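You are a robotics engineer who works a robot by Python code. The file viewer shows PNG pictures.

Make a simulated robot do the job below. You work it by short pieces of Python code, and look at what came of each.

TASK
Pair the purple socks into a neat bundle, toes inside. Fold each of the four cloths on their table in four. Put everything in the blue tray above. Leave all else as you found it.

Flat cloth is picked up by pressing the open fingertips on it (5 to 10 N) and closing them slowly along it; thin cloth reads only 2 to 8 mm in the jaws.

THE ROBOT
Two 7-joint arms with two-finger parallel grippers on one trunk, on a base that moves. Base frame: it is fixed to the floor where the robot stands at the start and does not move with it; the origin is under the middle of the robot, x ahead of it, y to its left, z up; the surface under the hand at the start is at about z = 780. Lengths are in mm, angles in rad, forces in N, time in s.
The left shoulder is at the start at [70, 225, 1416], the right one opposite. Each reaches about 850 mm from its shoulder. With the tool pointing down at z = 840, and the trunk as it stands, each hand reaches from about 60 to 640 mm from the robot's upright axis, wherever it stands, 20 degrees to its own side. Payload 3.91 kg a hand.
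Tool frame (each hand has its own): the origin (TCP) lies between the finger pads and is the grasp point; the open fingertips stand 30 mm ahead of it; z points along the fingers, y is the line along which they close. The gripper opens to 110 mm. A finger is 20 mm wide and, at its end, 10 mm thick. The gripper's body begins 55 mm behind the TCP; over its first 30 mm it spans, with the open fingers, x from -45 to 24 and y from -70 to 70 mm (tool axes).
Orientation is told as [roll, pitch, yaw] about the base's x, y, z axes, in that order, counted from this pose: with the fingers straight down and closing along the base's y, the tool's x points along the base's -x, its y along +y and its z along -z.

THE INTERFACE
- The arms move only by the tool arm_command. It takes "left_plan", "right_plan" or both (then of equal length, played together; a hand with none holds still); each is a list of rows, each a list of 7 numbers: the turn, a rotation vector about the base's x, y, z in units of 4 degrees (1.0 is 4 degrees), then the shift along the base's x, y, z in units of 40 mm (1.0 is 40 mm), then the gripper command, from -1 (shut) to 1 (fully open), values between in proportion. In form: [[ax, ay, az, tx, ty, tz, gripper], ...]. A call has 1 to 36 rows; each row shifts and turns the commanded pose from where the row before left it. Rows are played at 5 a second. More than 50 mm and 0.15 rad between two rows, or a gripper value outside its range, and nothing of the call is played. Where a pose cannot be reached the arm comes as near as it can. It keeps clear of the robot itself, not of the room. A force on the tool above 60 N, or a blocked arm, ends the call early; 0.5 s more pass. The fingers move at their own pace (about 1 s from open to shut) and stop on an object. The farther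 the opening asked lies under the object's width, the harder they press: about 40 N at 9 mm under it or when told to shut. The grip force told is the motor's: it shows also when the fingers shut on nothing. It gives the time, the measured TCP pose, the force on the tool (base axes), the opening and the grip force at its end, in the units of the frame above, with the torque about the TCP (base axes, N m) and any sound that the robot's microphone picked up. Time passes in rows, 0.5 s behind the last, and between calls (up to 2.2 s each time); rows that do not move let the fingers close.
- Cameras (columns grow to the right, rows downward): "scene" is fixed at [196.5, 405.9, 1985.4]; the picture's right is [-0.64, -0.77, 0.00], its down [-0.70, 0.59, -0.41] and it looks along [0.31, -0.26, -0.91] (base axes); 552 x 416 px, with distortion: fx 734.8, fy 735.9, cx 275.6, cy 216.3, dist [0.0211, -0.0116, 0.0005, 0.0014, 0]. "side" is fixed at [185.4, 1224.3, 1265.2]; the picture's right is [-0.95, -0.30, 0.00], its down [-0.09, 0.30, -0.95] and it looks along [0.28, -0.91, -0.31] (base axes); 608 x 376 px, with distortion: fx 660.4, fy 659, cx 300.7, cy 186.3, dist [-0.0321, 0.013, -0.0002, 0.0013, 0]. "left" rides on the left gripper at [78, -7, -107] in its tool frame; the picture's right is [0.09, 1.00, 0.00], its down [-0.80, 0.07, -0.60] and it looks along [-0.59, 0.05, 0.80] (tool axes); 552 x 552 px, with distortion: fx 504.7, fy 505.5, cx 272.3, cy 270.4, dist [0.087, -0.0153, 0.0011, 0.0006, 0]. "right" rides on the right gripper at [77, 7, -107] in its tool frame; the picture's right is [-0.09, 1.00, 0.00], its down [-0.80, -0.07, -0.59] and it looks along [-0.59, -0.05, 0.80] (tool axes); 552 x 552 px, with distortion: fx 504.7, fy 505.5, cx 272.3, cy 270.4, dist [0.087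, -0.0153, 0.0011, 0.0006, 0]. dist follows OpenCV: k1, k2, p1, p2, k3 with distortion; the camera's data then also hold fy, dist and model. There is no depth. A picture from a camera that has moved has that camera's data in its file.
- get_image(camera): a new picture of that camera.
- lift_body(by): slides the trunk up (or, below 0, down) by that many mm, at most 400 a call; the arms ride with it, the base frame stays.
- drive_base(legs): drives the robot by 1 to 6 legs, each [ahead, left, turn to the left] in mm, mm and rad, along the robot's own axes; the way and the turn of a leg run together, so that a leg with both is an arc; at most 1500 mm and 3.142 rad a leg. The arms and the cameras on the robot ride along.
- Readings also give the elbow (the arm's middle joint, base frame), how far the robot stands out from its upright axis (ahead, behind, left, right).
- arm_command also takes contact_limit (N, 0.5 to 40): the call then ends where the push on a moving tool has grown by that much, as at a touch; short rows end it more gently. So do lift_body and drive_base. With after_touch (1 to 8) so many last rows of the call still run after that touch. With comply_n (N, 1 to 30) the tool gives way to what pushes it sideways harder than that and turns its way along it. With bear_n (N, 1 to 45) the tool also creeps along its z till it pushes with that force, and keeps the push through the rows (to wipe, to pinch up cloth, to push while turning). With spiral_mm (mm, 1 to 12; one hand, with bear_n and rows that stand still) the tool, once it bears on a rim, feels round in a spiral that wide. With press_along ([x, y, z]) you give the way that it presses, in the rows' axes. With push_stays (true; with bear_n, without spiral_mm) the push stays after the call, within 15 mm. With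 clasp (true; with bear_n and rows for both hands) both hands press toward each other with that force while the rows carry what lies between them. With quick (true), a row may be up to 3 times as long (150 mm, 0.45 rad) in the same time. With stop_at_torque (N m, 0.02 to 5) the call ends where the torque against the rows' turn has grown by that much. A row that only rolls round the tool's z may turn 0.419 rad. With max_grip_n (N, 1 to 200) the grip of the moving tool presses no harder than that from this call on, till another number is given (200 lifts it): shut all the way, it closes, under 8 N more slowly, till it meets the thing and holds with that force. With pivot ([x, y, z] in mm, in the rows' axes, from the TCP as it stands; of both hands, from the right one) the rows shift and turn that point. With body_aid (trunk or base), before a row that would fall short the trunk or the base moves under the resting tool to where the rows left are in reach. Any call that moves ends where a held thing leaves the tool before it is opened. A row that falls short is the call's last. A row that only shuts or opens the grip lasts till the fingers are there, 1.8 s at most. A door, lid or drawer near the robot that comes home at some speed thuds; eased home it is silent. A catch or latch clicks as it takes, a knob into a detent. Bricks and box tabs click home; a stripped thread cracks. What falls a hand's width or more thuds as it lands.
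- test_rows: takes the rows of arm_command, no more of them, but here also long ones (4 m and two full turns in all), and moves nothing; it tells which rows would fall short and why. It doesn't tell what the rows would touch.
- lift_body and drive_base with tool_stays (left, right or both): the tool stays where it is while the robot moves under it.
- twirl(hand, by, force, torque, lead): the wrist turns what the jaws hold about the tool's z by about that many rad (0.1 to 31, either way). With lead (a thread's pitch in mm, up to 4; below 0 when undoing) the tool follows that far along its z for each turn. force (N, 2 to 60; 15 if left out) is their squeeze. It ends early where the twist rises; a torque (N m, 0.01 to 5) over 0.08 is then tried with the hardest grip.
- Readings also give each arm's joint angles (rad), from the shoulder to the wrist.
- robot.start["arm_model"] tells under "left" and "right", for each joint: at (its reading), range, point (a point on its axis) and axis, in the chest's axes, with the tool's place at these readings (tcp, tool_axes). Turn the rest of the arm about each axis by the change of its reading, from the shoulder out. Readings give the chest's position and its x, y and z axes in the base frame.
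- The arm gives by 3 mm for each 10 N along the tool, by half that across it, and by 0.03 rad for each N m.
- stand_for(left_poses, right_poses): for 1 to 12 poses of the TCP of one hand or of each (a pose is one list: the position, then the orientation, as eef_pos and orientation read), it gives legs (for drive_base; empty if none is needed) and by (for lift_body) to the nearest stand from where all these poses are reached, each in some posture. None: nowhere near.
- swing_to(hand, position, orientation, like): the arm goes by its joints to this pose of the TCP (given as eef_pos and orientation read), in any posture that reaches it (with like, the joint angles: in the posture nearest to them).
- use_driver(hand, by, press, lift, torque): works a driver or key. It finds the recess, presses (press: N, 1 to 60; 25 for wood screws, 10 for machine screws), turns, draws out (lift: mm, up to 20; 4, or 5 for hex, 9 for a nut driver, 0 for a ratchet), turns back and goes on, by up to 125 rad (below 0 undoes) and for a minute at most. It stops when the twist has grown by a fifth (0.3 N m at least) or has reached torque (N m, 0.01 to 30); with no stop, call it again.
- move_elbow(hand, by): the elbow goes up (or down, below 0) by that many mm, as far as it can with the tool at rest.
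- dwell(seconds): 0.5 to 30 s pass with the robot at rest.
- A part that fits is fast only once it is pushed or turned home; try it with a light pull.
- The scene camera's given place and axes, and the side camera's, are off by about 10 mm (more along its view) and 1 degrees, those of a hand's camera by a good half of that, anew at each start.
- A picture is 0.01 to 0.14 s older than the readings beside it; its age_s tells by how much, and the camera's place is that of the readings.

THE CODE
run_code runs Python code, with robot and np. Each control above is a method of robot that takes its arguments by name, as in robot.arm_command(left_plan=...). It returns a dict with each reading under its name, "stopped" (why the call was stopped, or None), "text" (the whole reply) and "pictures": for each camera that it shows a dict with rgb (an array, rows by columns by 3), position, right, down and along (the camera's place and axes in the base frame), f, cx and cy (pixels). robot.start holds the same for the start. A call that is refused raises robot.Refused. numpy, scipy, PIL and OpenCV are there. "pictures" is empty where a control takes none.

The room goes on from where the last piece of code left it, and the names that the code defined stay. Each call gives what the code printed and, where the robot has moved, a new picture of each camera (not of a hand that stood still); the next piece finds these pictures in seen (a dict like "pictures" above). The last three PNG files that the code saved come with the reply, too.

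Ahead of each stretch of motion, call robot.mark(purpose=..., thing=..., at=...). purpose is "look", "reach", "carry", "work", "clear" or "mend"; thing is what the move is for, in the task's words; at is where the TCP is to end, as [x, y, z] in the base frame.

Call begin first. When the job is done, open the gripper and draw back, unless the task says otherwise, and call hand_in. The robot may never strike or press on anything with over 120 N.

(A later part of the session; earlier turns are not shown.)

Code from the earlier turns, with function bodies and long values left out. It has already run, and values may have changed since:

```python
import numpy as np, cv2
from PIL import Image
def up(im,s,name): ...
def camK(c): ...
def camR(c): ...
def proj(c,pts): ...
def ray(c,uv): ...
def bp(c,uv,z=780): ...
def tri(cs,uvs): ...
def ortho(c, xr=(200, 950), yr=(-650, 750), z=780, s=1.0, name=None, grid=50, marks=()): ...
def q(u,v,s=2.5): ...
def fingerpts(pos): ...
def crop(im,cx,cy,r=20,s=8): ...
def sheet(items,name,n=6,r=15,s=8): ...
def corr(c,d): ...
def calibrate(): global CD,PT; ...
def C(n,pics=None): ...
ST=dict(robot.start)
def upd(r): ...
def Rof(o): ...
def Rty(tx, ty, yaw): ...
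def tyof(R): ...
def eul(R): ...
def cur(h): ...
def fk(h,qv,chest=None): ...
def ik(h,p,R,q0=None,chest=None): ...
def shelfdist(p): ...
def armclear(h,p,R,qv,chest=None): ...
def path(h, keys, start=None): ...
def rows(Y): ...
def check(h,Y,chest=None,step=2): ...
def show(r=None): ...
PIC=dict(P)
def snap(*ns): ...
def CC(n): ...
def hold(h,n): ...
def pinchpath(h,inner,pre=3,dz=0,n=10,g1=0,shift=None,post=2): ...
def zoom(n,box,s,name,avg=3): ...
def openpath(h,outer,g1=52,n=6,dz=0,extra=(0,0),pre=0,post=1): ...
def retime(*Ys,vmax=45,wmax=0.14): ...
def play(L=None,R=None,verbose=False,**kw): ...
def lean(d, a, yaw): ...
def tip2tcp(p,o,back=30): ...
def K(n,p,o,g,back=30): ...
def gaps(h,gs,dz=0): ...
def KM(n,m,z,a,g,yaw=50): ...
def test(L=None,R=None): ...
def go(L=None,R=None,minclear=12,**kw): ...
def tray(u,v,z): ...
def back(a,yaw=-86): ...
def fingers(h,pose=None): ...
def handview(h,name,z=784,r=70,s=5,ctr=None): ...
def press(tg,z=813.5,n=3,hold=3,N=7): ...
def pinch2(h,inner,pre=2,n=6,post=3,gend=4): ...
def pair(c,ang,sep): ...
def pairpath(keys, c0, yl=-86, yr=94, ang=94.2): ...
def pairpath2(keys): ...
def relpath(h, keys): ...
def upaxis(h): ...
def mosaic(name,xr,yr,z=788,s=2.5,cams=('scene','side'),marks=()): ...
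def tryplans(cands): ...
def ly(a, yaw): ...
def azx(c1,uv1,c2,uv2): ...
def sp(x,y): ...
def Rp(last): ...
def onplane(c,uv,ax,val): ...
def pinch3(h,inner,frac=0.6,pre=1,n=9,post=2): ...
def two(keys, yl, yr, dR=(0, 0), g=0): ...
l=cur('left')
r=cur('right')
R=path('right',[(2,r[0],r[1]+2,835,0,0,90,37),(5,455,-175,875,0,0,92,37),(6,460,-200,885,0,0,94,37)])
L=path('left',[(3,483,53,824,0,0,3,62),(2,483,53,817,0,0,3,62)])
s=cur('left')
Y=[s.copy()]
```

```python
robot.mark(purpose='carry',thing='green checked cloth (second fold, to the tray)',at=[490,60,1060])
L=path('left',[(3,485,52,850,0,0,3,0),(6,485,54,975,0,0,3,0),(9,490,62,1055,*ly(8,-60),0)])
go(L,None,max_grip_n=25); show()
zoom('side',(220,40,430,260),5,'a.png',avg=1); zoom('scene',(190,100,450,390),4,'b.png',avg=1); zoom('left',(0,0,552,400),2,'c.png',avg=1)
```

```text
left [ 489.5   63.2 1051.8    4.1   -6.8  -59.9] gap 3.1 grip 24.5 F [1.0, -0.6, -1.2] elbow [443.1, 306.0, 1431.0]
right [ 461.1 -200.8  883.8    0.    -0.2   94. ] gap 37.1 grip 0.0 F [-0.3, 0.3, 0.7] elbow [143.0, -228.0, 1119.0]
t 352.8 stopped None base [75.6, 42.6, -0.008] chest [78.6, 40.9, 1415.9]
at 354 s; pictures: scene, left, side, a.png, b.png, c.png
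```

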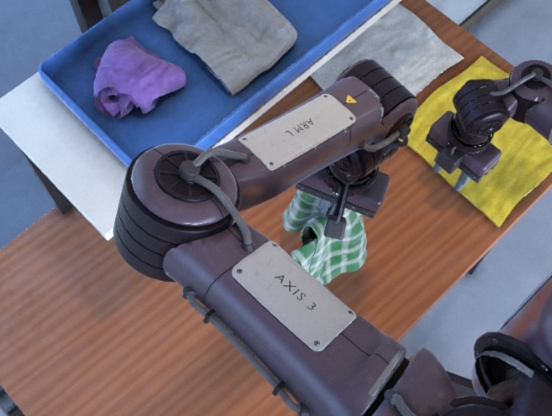

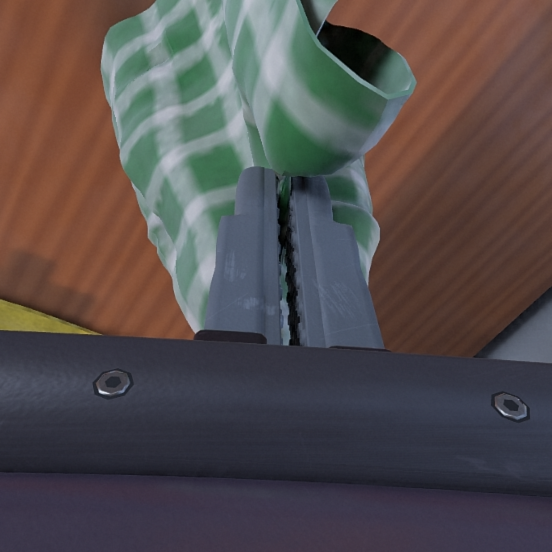

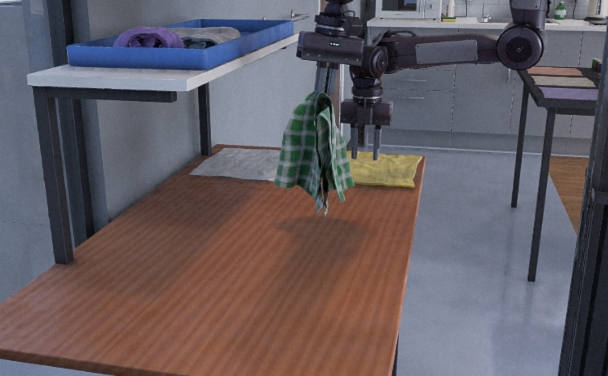

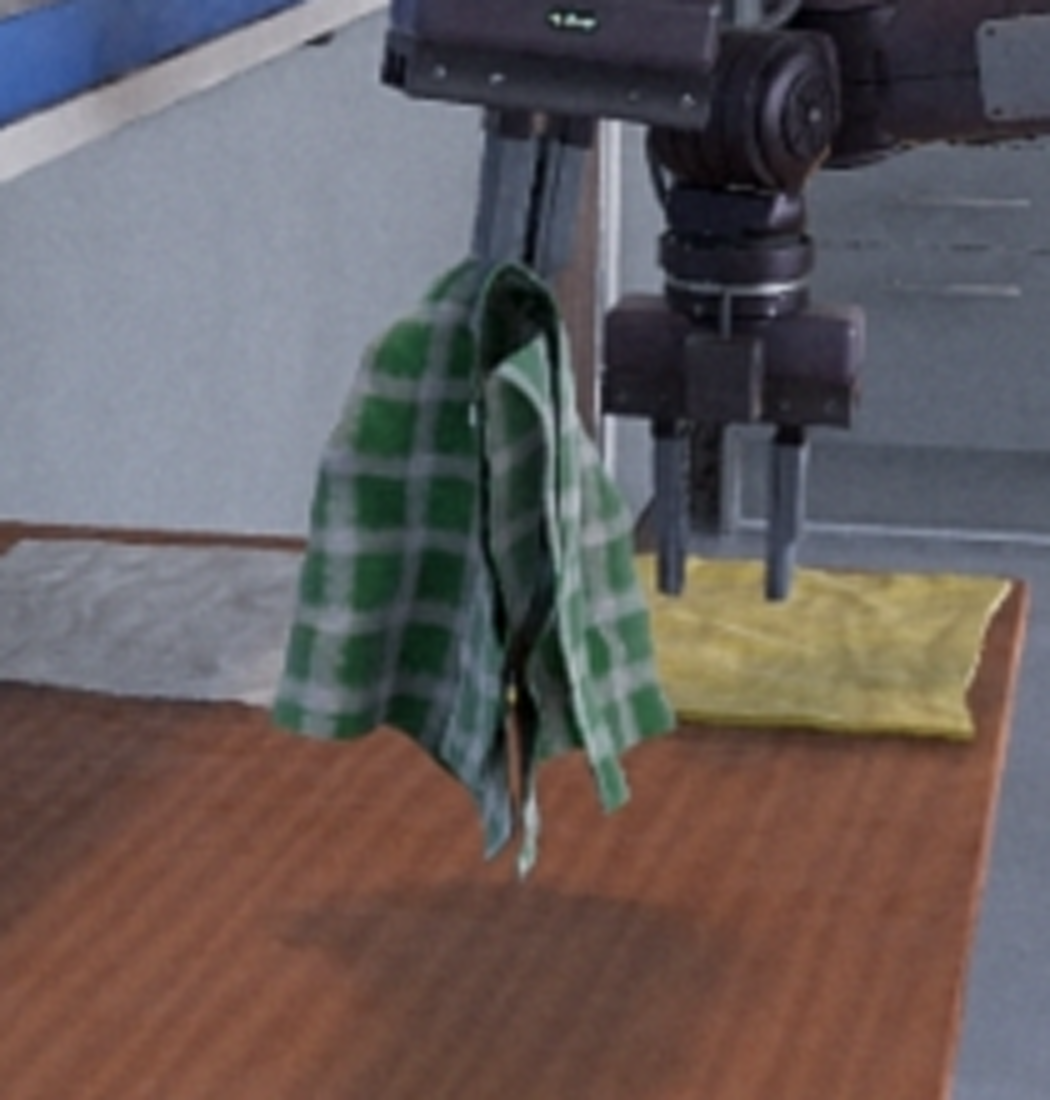

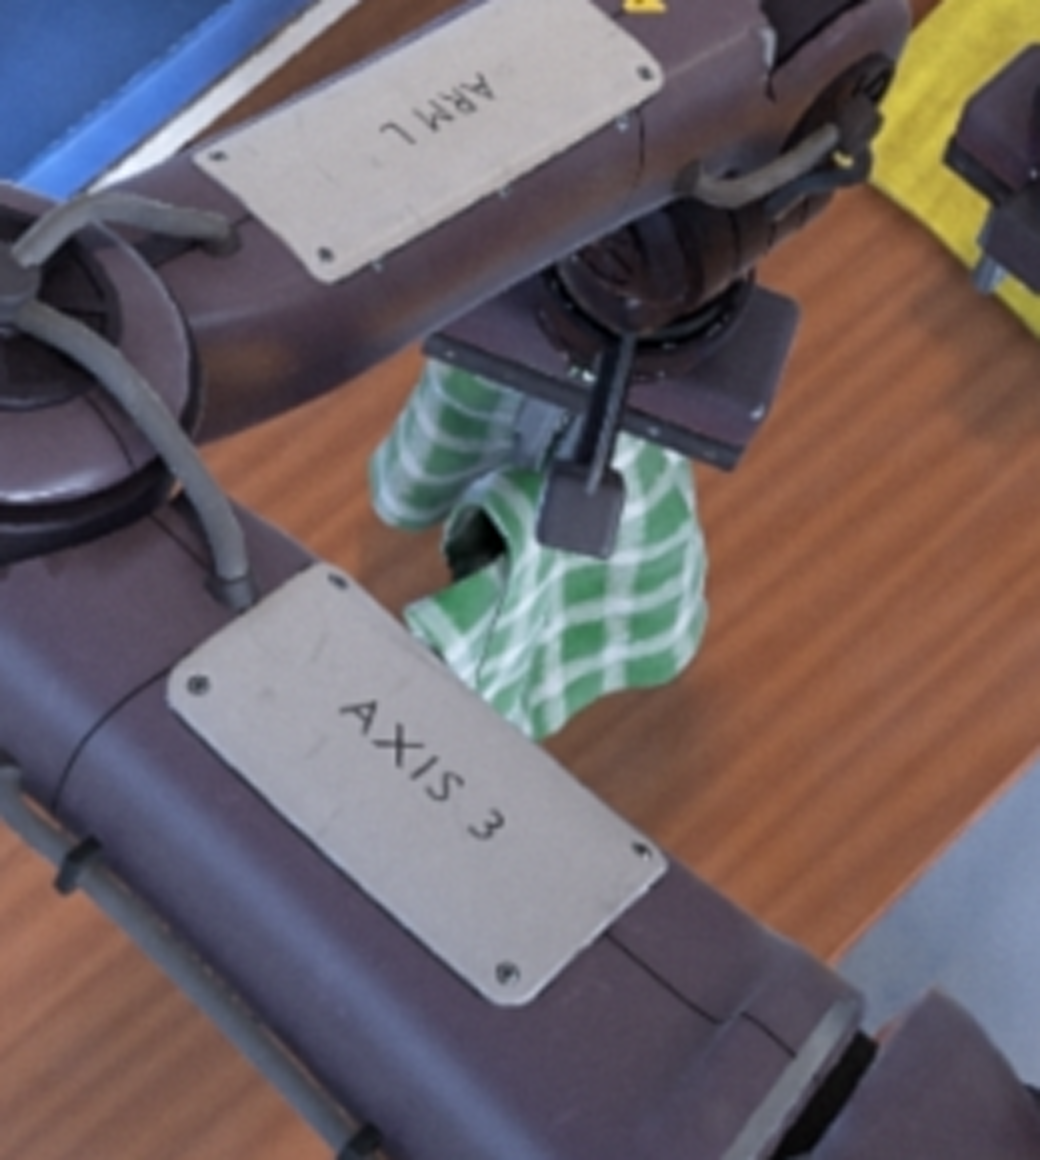

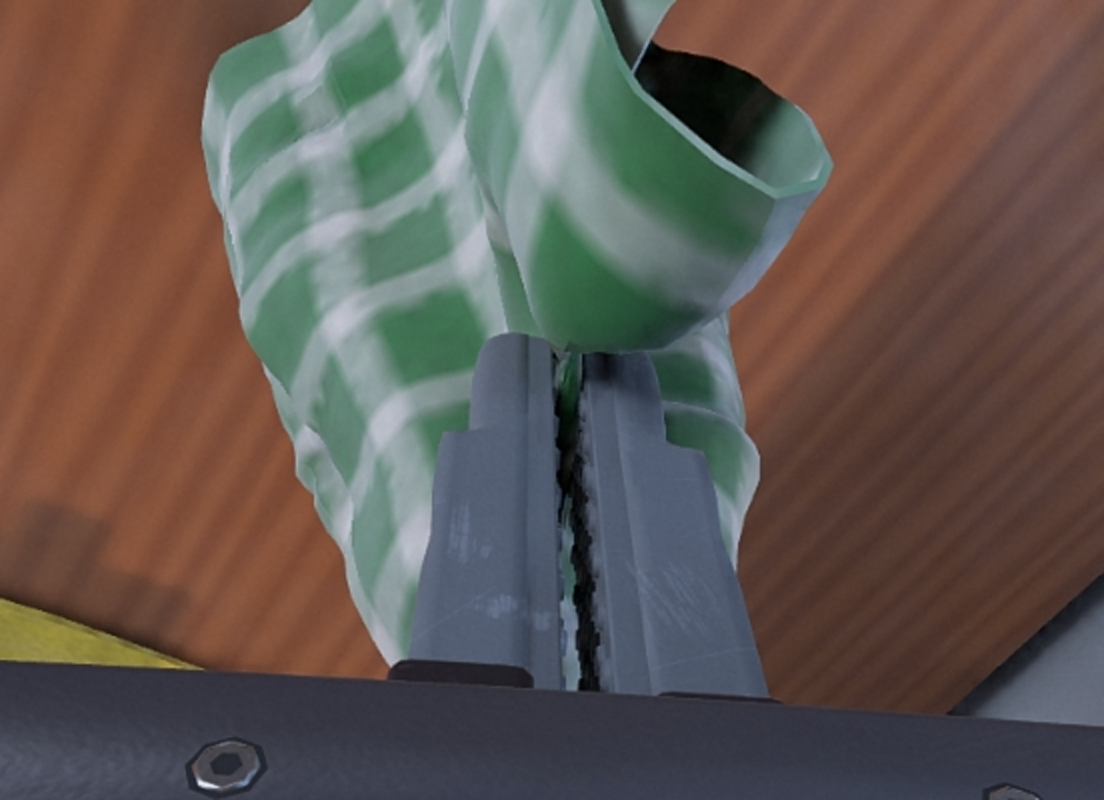

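```python
L=path('left',[K(6,[515,65,1170],ly(28,-80),0),K(7,[555,65,1335],back(45),0)])
print(test(L,None)); check('left',L)
print(ST['left_joint angles'], tray(225,508,0), tray(55,508,0))
zoom('scene',(130,0,330,110),5,'a.png'); 
ortho(CC('scene'),xr=(620,920),yr=(-160,280),z=1128,s=2.4,name='b.png',grid=20,marks=[tray(u,v,0) for u in(10,120,240) for v in (10,300,320,340)])
```

```text
every row is in reach
left ik err max 0.0 shelf clearance [88, 103, 129, 163, 198, 235, 259, 270] q [ 2.37  0.27 -1.78  2.1  -1.44 -0.07  1.88]
[1.649, 0.197, -1.995, 1.777, -1.225, -0.127, 2.096] [ 897.6  -240.16    0.  ] [ 728.06 -252.61    0.  ]
at 354 s; pictures: scene, side, a.png, b.png
```

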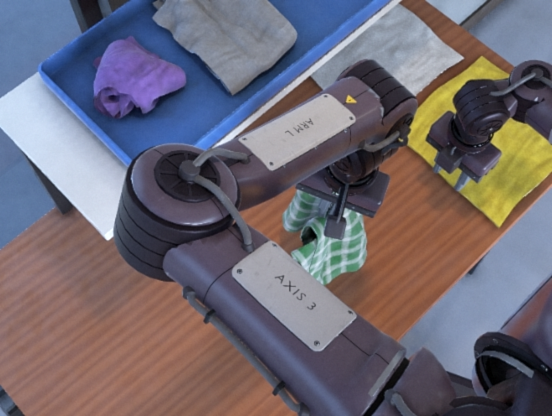

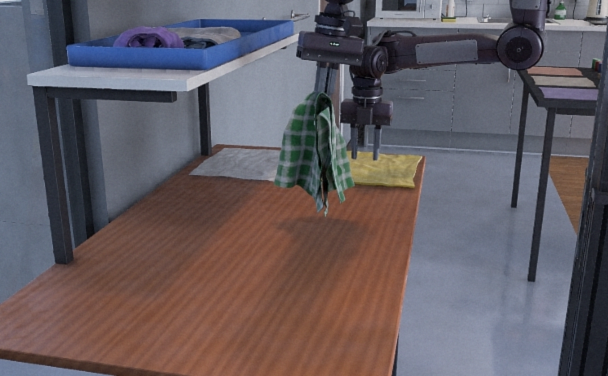

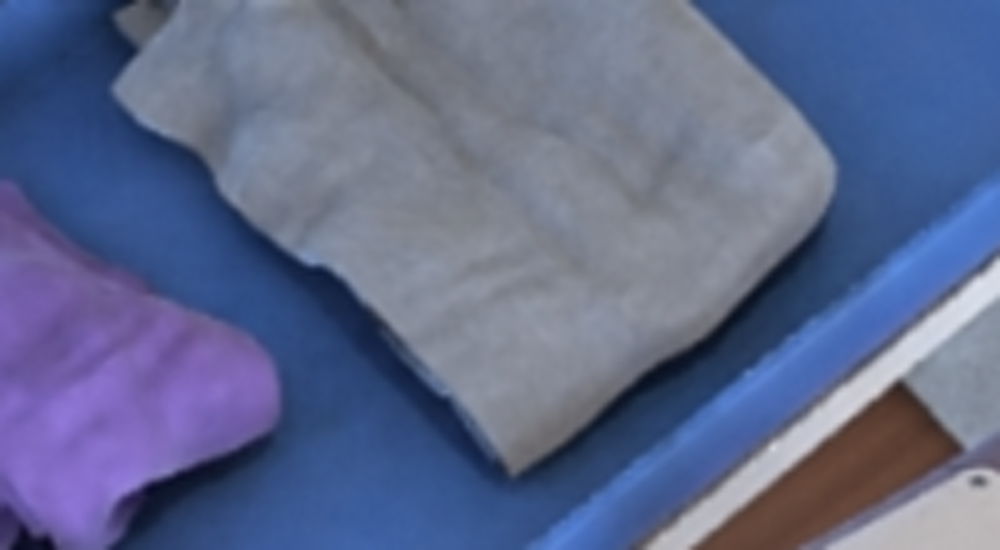

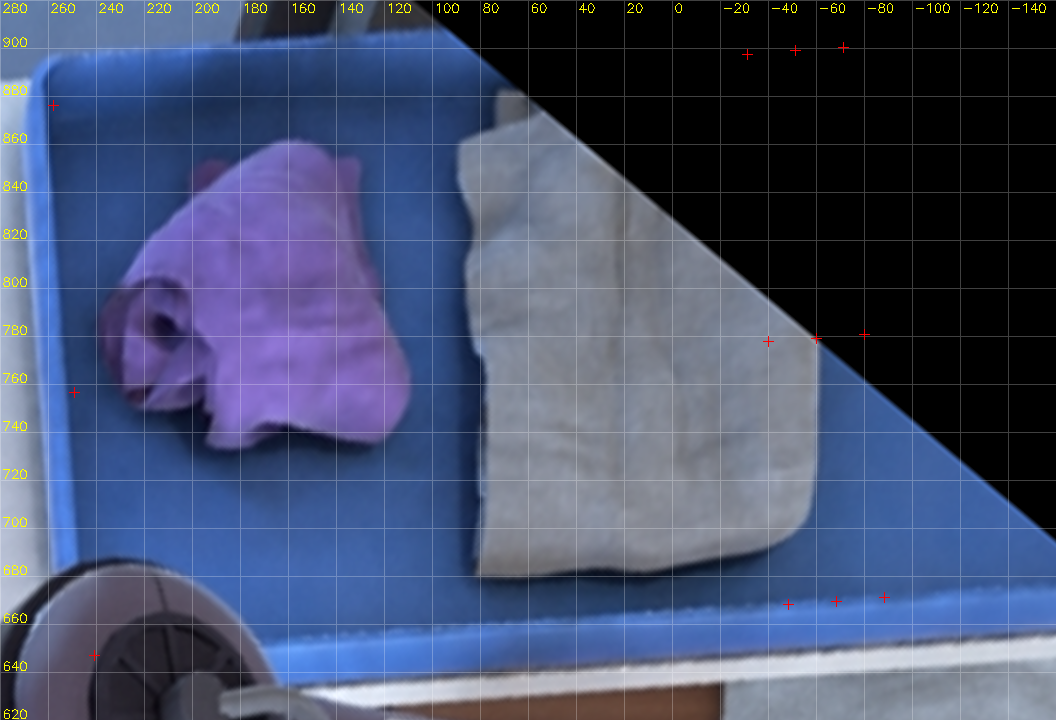

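```python
robot.mark(purpose='carry',thing='green checked cloth (to the tray)',at=[595,-252,1356])
go(L,None)
upd(robot.drive_base(legs=[[60,-317,0.008]])); show()
zoom('side',(150,0,430,200),4,'a.png',avg=1); zoom('left',(0,0,552,552),2,'c.png',avg=1)
```

```text
left [ 594.7 -256.8 1355.5    3.7  -44.7  -85.7] gap 3.1 grip 24.1 F [-2.0, 0.2, -1.4] elbow [372.0, -11.0, 1663.0]
right [ 523.3 -520.4  883.5    0.    -0.2   94.4] gap 37.1 grip 0.1 F [-1.2, 0.4, 2.6] elbow [206.0, -552.0, 1121.0]
t 360.3 stopped None base [132.0, -281.7, 0.002] chest [138.1, -281.8, 1417.3]
at 361 s; pictures: scene, right, left, side, a.png, c.png
```

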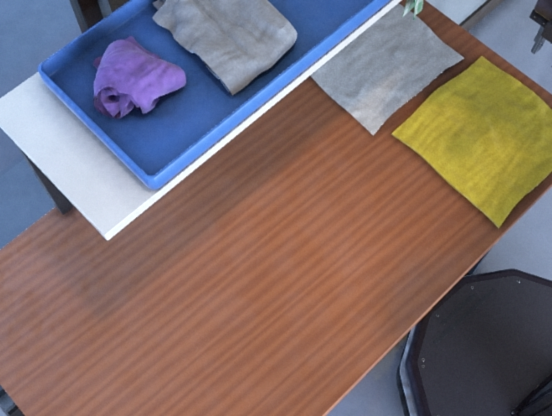

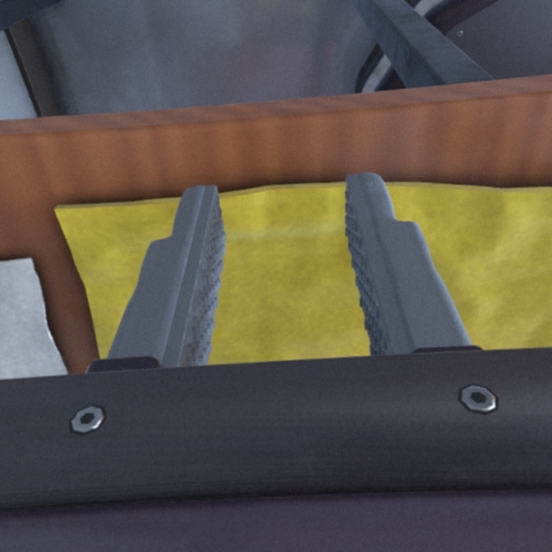

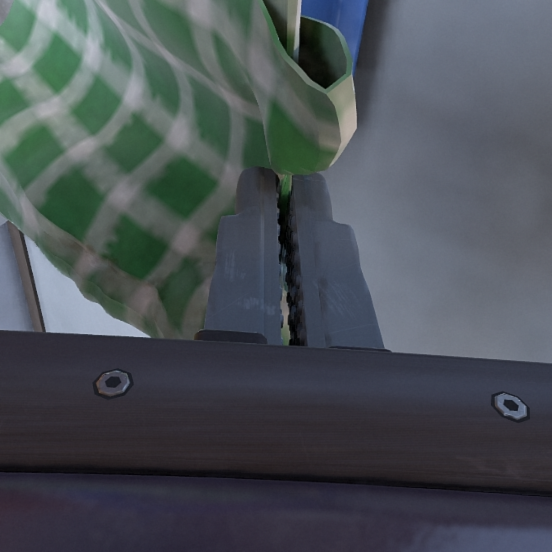

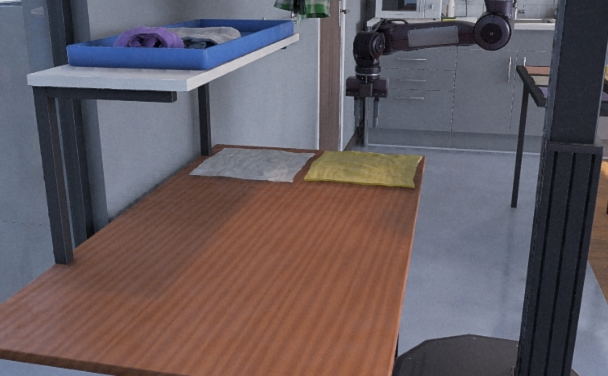

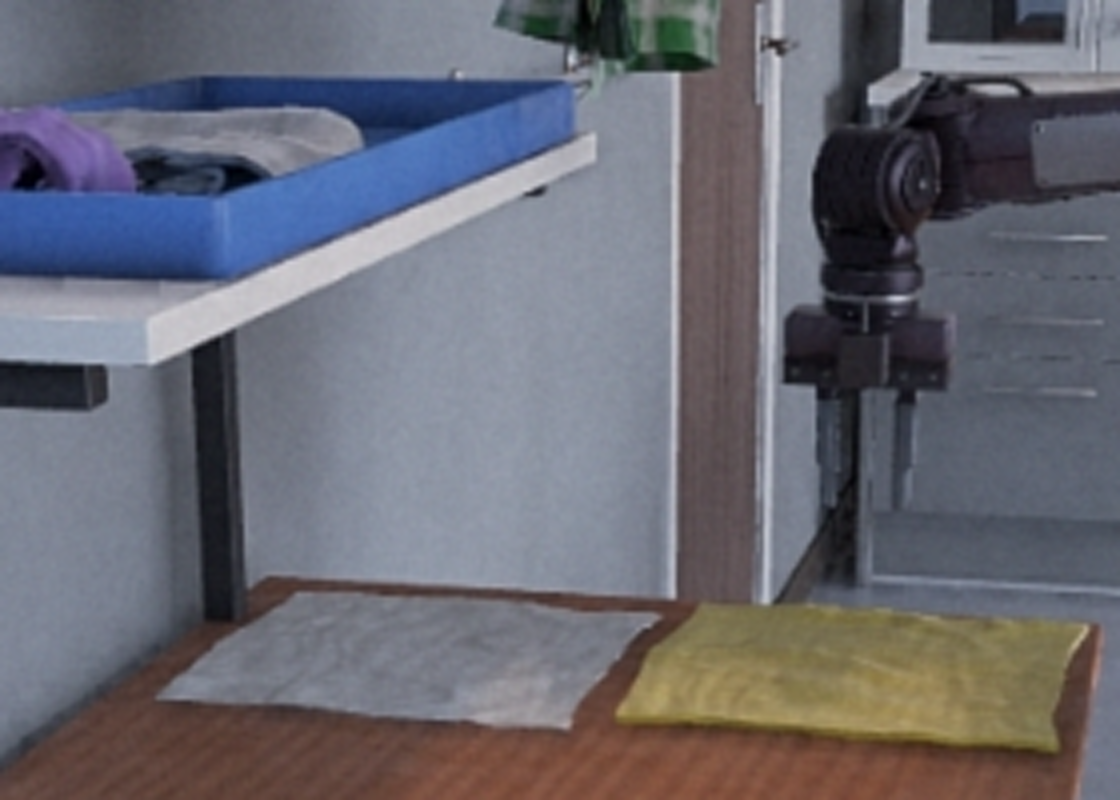

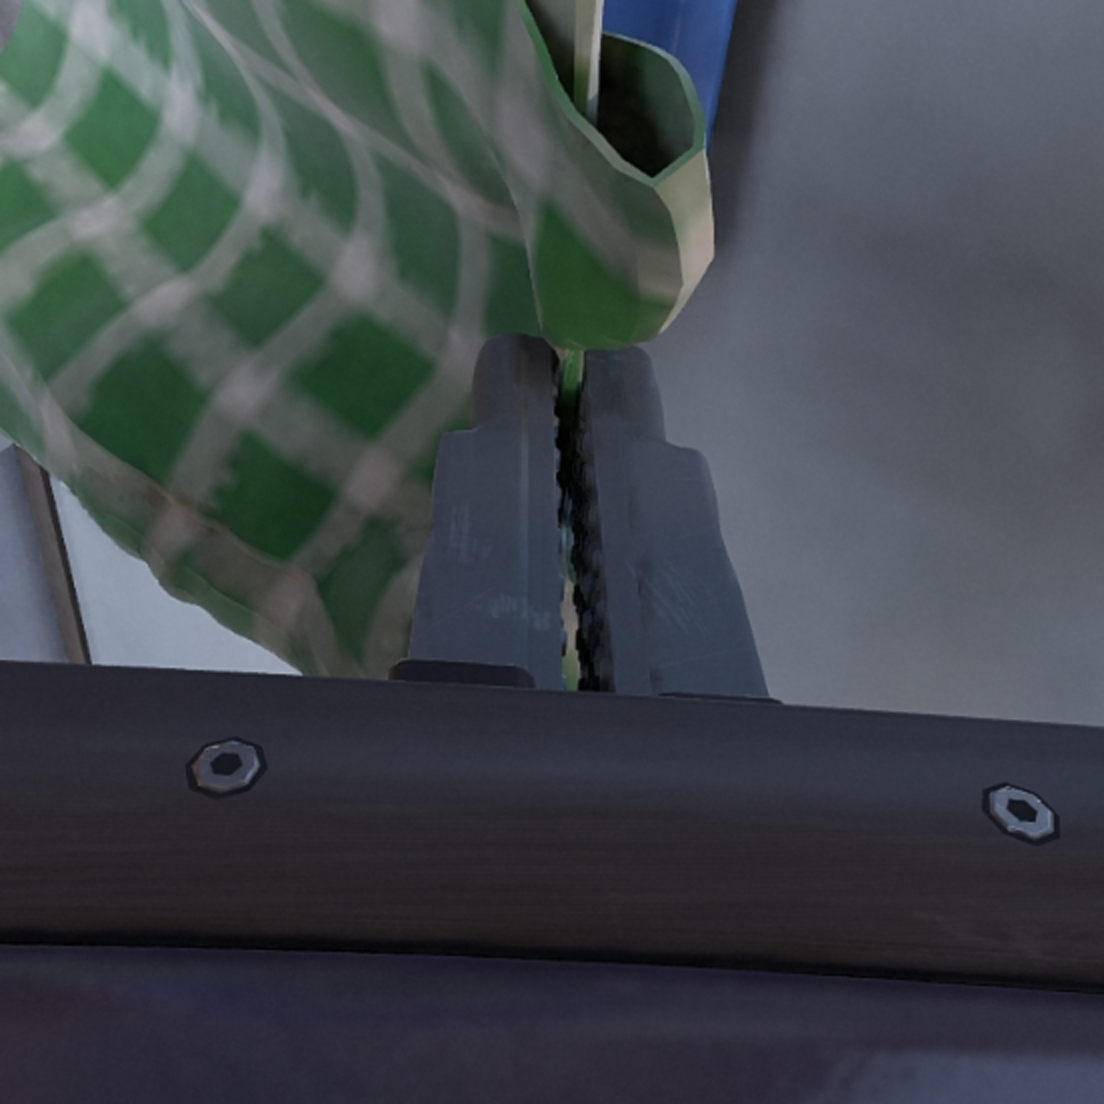

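```python
zoom('scene',(385,0,445,40),14,'a.png',avg=2)
c=CC('side'); print(onplane(c,(150+592/4,97/4),1,-200),onplane(c,(150+592/4,97/4),1,-250))
print(tri([CC('side'),CC('scene')],[(150+592/4,97/4),(417,17)]))
v=505
L=path('left',[K(4,tray(-10,v,1358),back(45),0),K(6,tray(170,v,1345),back(45),0),K(4,tray(228,v,1325),back(45),0)])
print(test(L,None))
```

```text
[ 617.21 -200.   1148.1 ] [ 632.33 -250.   1143.92]
(array([ 609.29, -193.71, 1147.16]), [np.float64(5.976083257305526), np.float64(5.976083257305419)])
every row is in reach
at 362 s; pictures: scene, side, a.png
```

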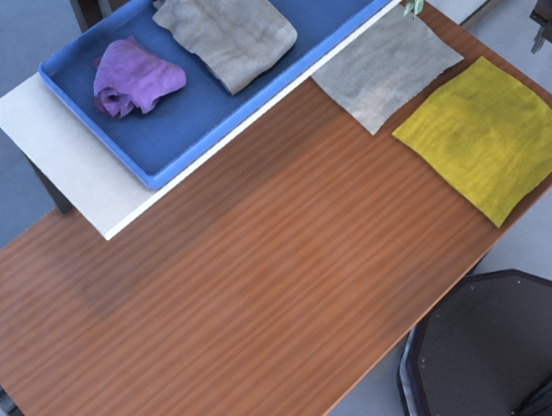

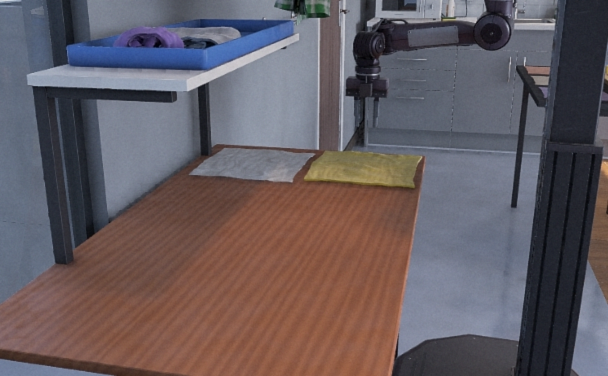

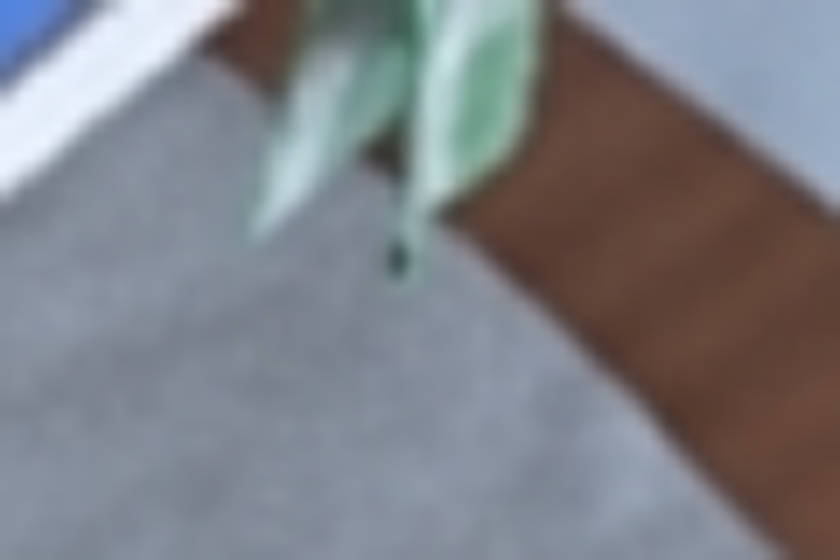

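```python
v=508
L=path('left',[K(3,tray(-10,v,1356),back(45),0),K(7,tray(200,v,1350),back(45),0),K(4,tray(246,v,1334),back(45),0),K(4,tray(222,v,1302),back(45),0),K(4,tray(180,v,1262),back(46),0),K(4,tray(130,v,1212),back(48),0),K(4,tray(84,v,1166),back(50),0)])
print(test(L,None)); check('left',L)
robot.mark(purpose='carry',thing='green checked cloth (lay in the tray)',at=[705,-254,1152])
go(L,None); show()
zoom('side',(170,0,330,70),7,'a.png',avg=4); zoom('left',(0,0,552,552),2,'c.png',avg=2)
```

```text
every row is in reach
left ik err max 0.0 shelf clearance [247, 247, 233, 217, 215, 224, 229, 220, 206, 188, 162, 132, 99, 68, 42, 23, 23] q [ 2.08  0.04 -2.32  1.7  -0.91 -0.45  1.71]
left [ 733.5 -250.7 1185.     3.7  -49.5  -86. ] gap 3.1 grip 24.7 F [2.3, -0.6, 0.5] elbow [481.0, -34.0, 1530.0]
right [ 523.1 -519.3  883.8    0.    -0.2   94.5] gap 37.1 grip 0.2 F [0.1, -1.1, 2.5] elbow [205.0, -552.0, 1120.0]
t 368.2 stopped None base [132.0, -281.7, 0.002] chest [138.9, -280.7, 1417.2]
at 369 s; pictures: scene, left, side, a.png, c.png
```

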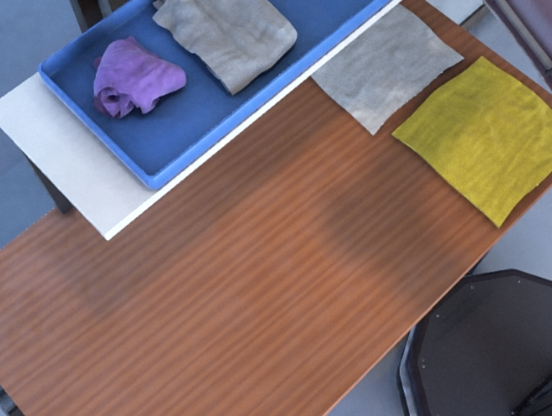

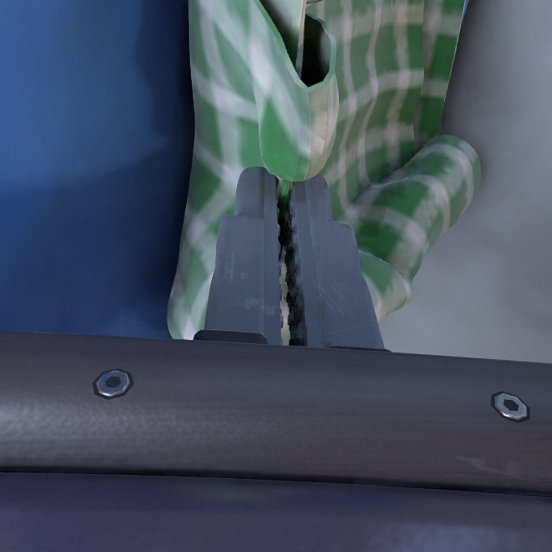

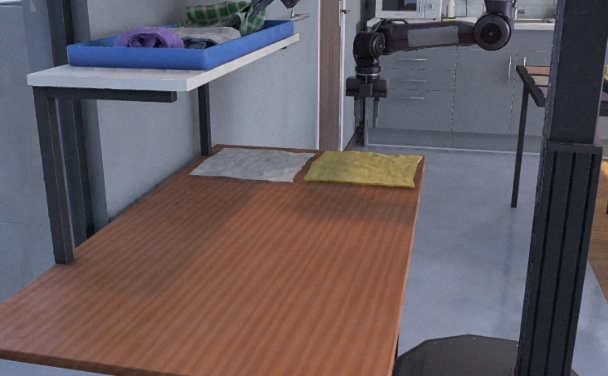

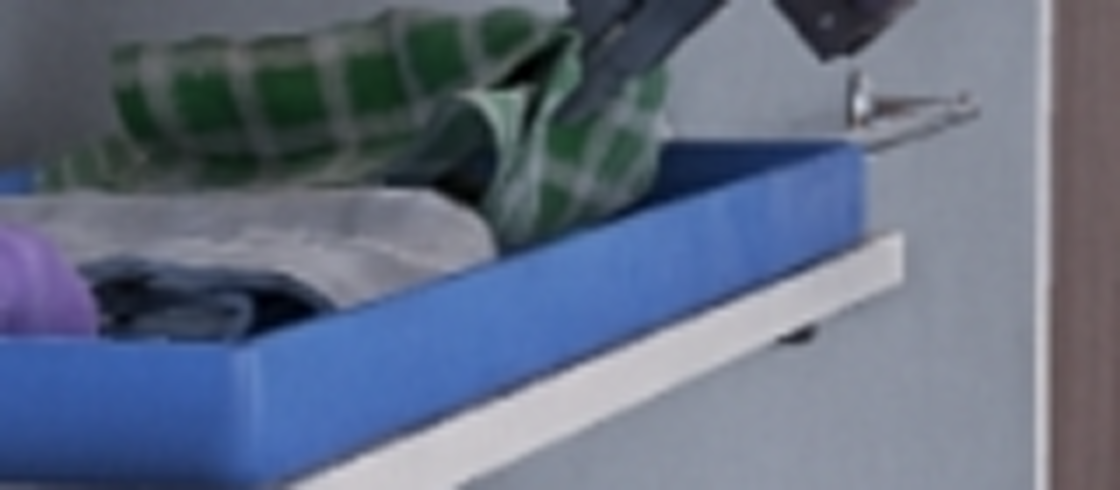

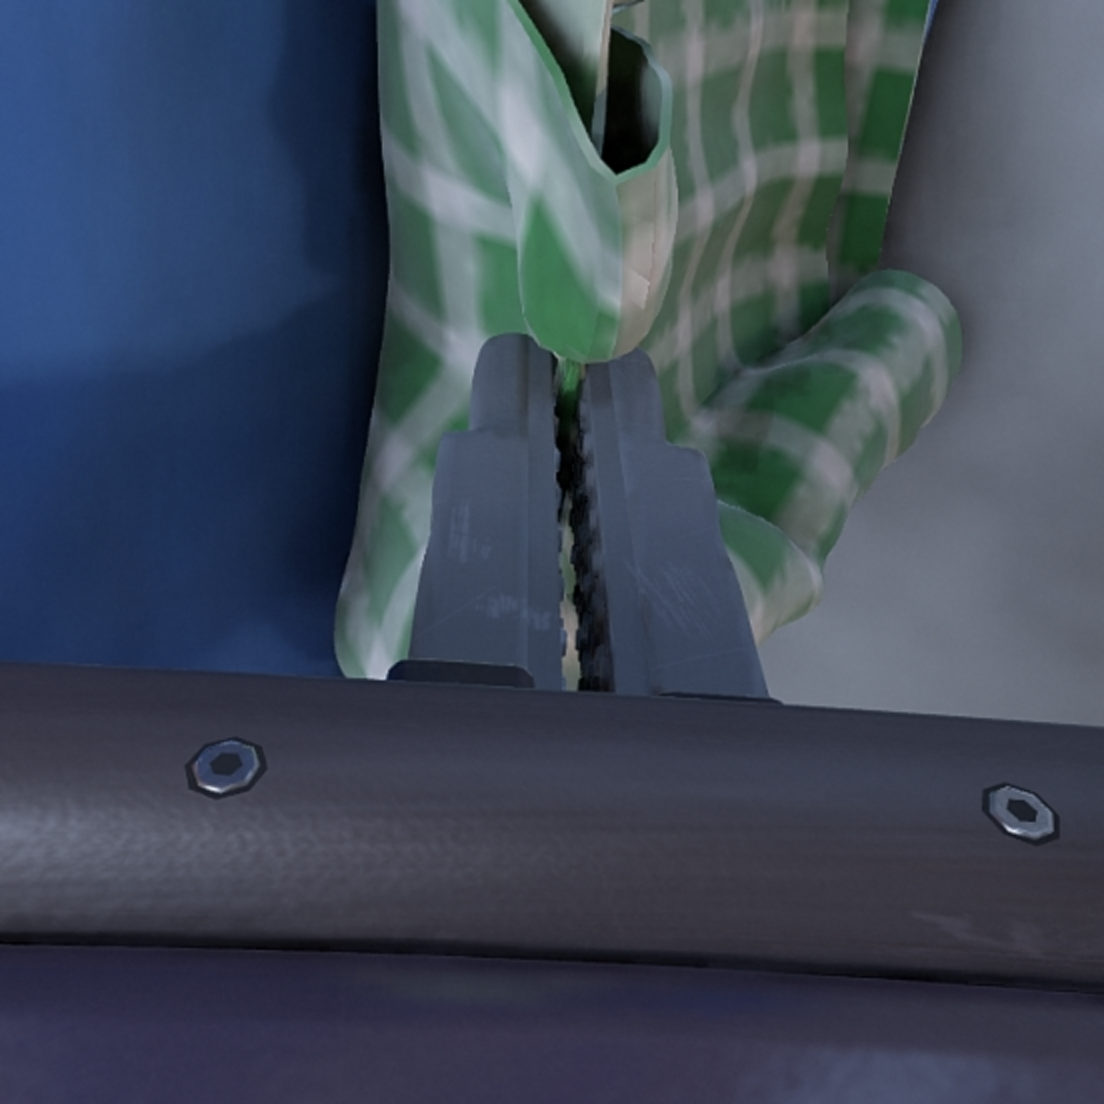

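```python
L=path('left',[K(4,tray(48,v,1148),back(50),0),K(3,tray(40,v,1138),back(50),0)])
print(test(L,None)); check('left',L)
go(L,None,minclear=5); show()
zoom('side',(170,0,330,70),7,'a.png',avg=4); zoom('left',(0,0,552,552),2,'c.png',avg=2)
```

```text
every row is in reach
left ik err max 0.0 shelf clearance [23, 28, 34, 37, 37] q [ 1.95  0.08 -2.21  1.8  -1.07 -0.62  1.77]
left [ 690.7 -255.2 1157.4    3.8  -50.2  -86. ] gap 3.1 grip 24.6 F [-1.0, -2.1, -0.7] elbow [486.0, -47.0, 1519.0]
right [ 523.1 -519.4  883.8    0.    -0.2   94.5] gap 37.1 grip 0.0 F [0.7, -0.7, 2.3] elbow [205.0, -552.0, 1121.0]
t 370.6 stopped None base [132.0, -281.7, 0.002] chest [138.8, -280.7, 1417.6]
at 371 s; pictures: scene, left, side, a.png, c.png
```

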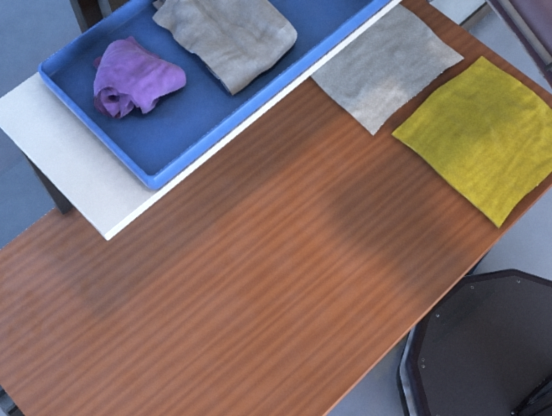

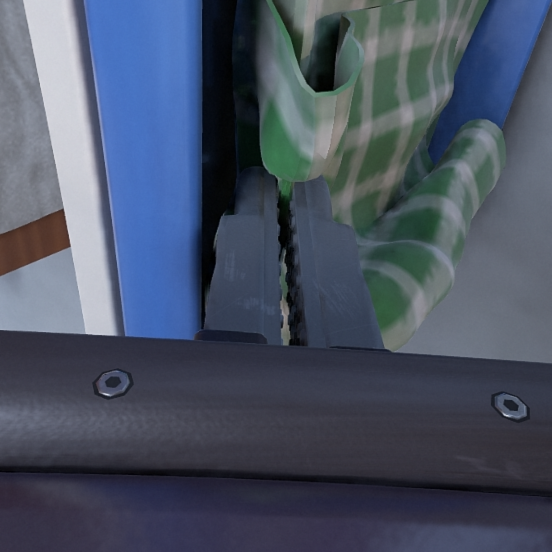

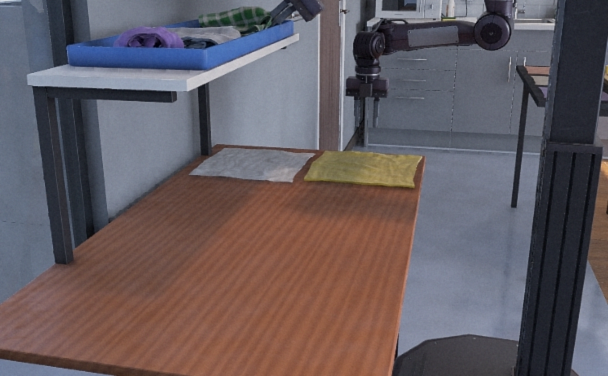

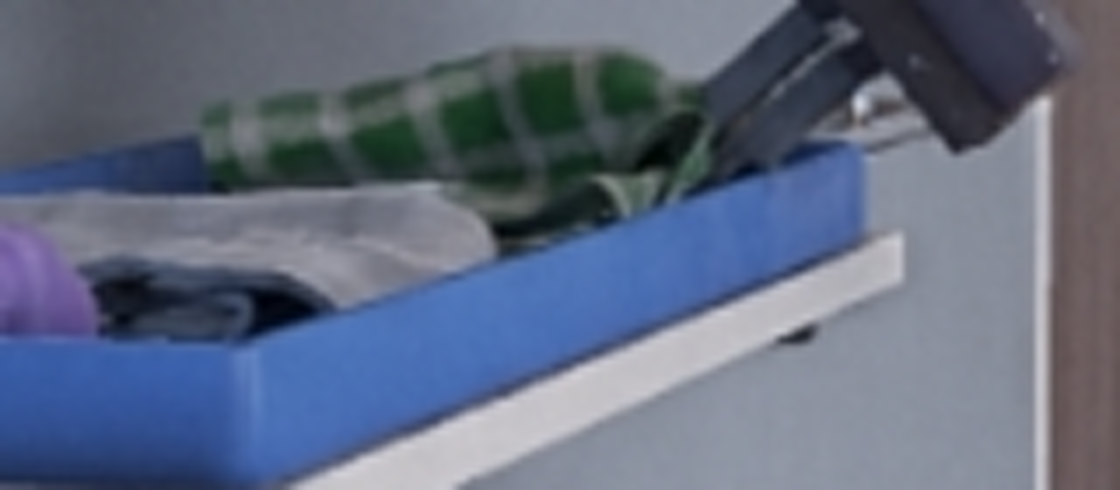

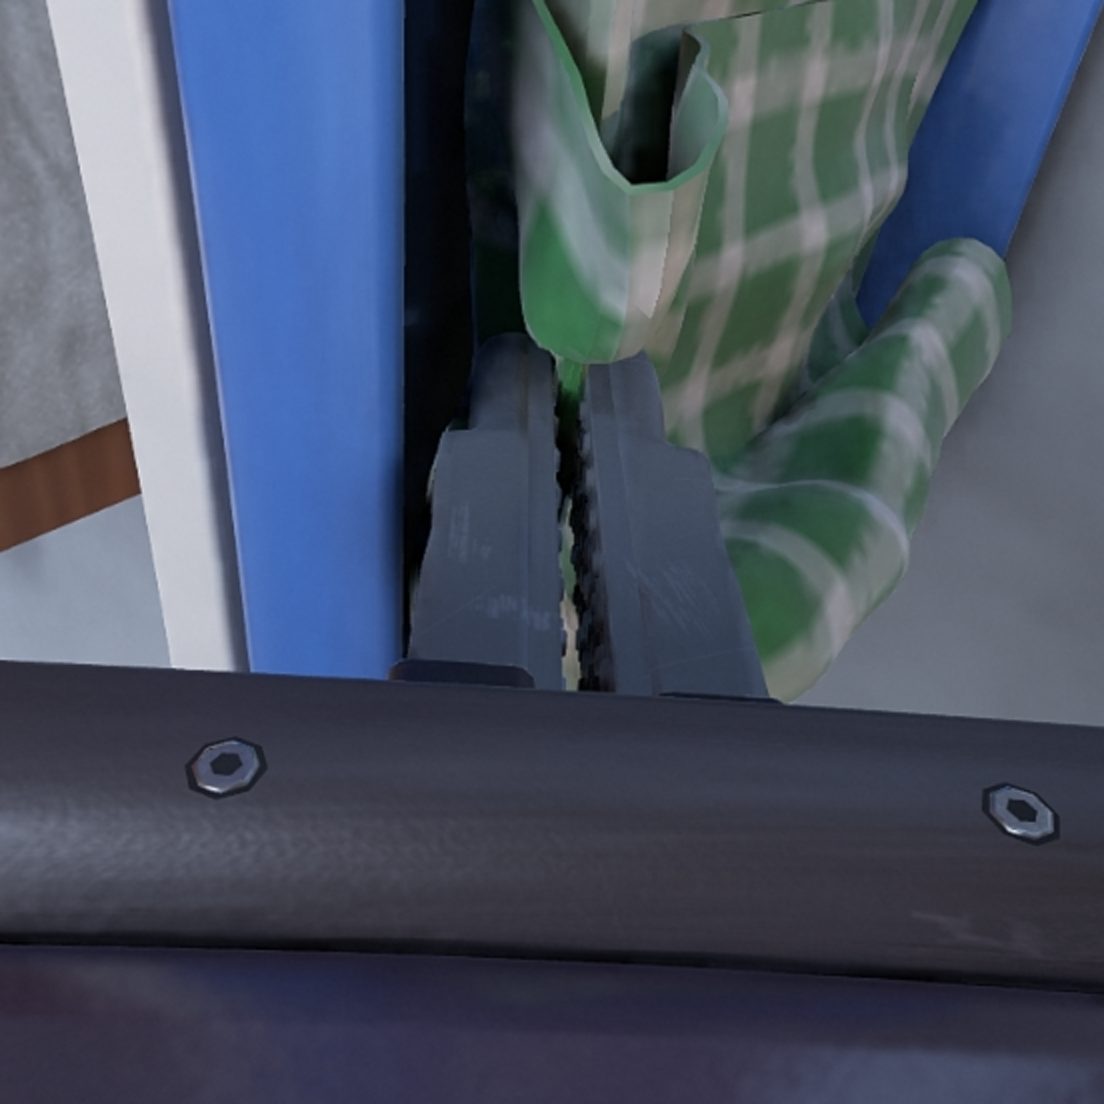

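```python
robot.mark(purpose='clear',thing='green checked cloth',at=[645,-180,1320])
L=path('left',[K(2,tray(50,v,1136),back(50),0),K(3,tray(50,v,1136),back(50),22),K(4,tray(16,v,1172),back(50),22),K(7,tray(0,430,1295),back(38),24)])
print(test(L,None))
go(L,None,minclear=5,max_grip_n=200); show()
zoom('side',(170,0,330,70),7,'a.png',avg=4); zoom('left',(0,0,552,552),2,'c.png',avg=2)
ortho(CC('left'),xr=(640,940),yr=(-380,-20),z=1125,s=3,name='b.png',grid=20)
```

```text
every row is in reach
left [ 648.9 -180.1 1318.6    2.6  -38.1  -86.1] gap 21.8 grip 0.1 F [-0.8, -0.1, -1.9] elbow [406.0, 77.0, 1596.0]
right [ 523.3 -519.1  883.9    0.    -0.2   94.4] gap 37.1 grip 0.0 F [0.2, -0.2, 1.8] elbow [206.0, -551.0, 1120.0]
t 374.8 stopped None base [132.0, -281.7, 0.002] chest [138.5, -280.2, 1416.9]
at 375 s; pictures: scene, left, side, a.png, c.png, b.png
```

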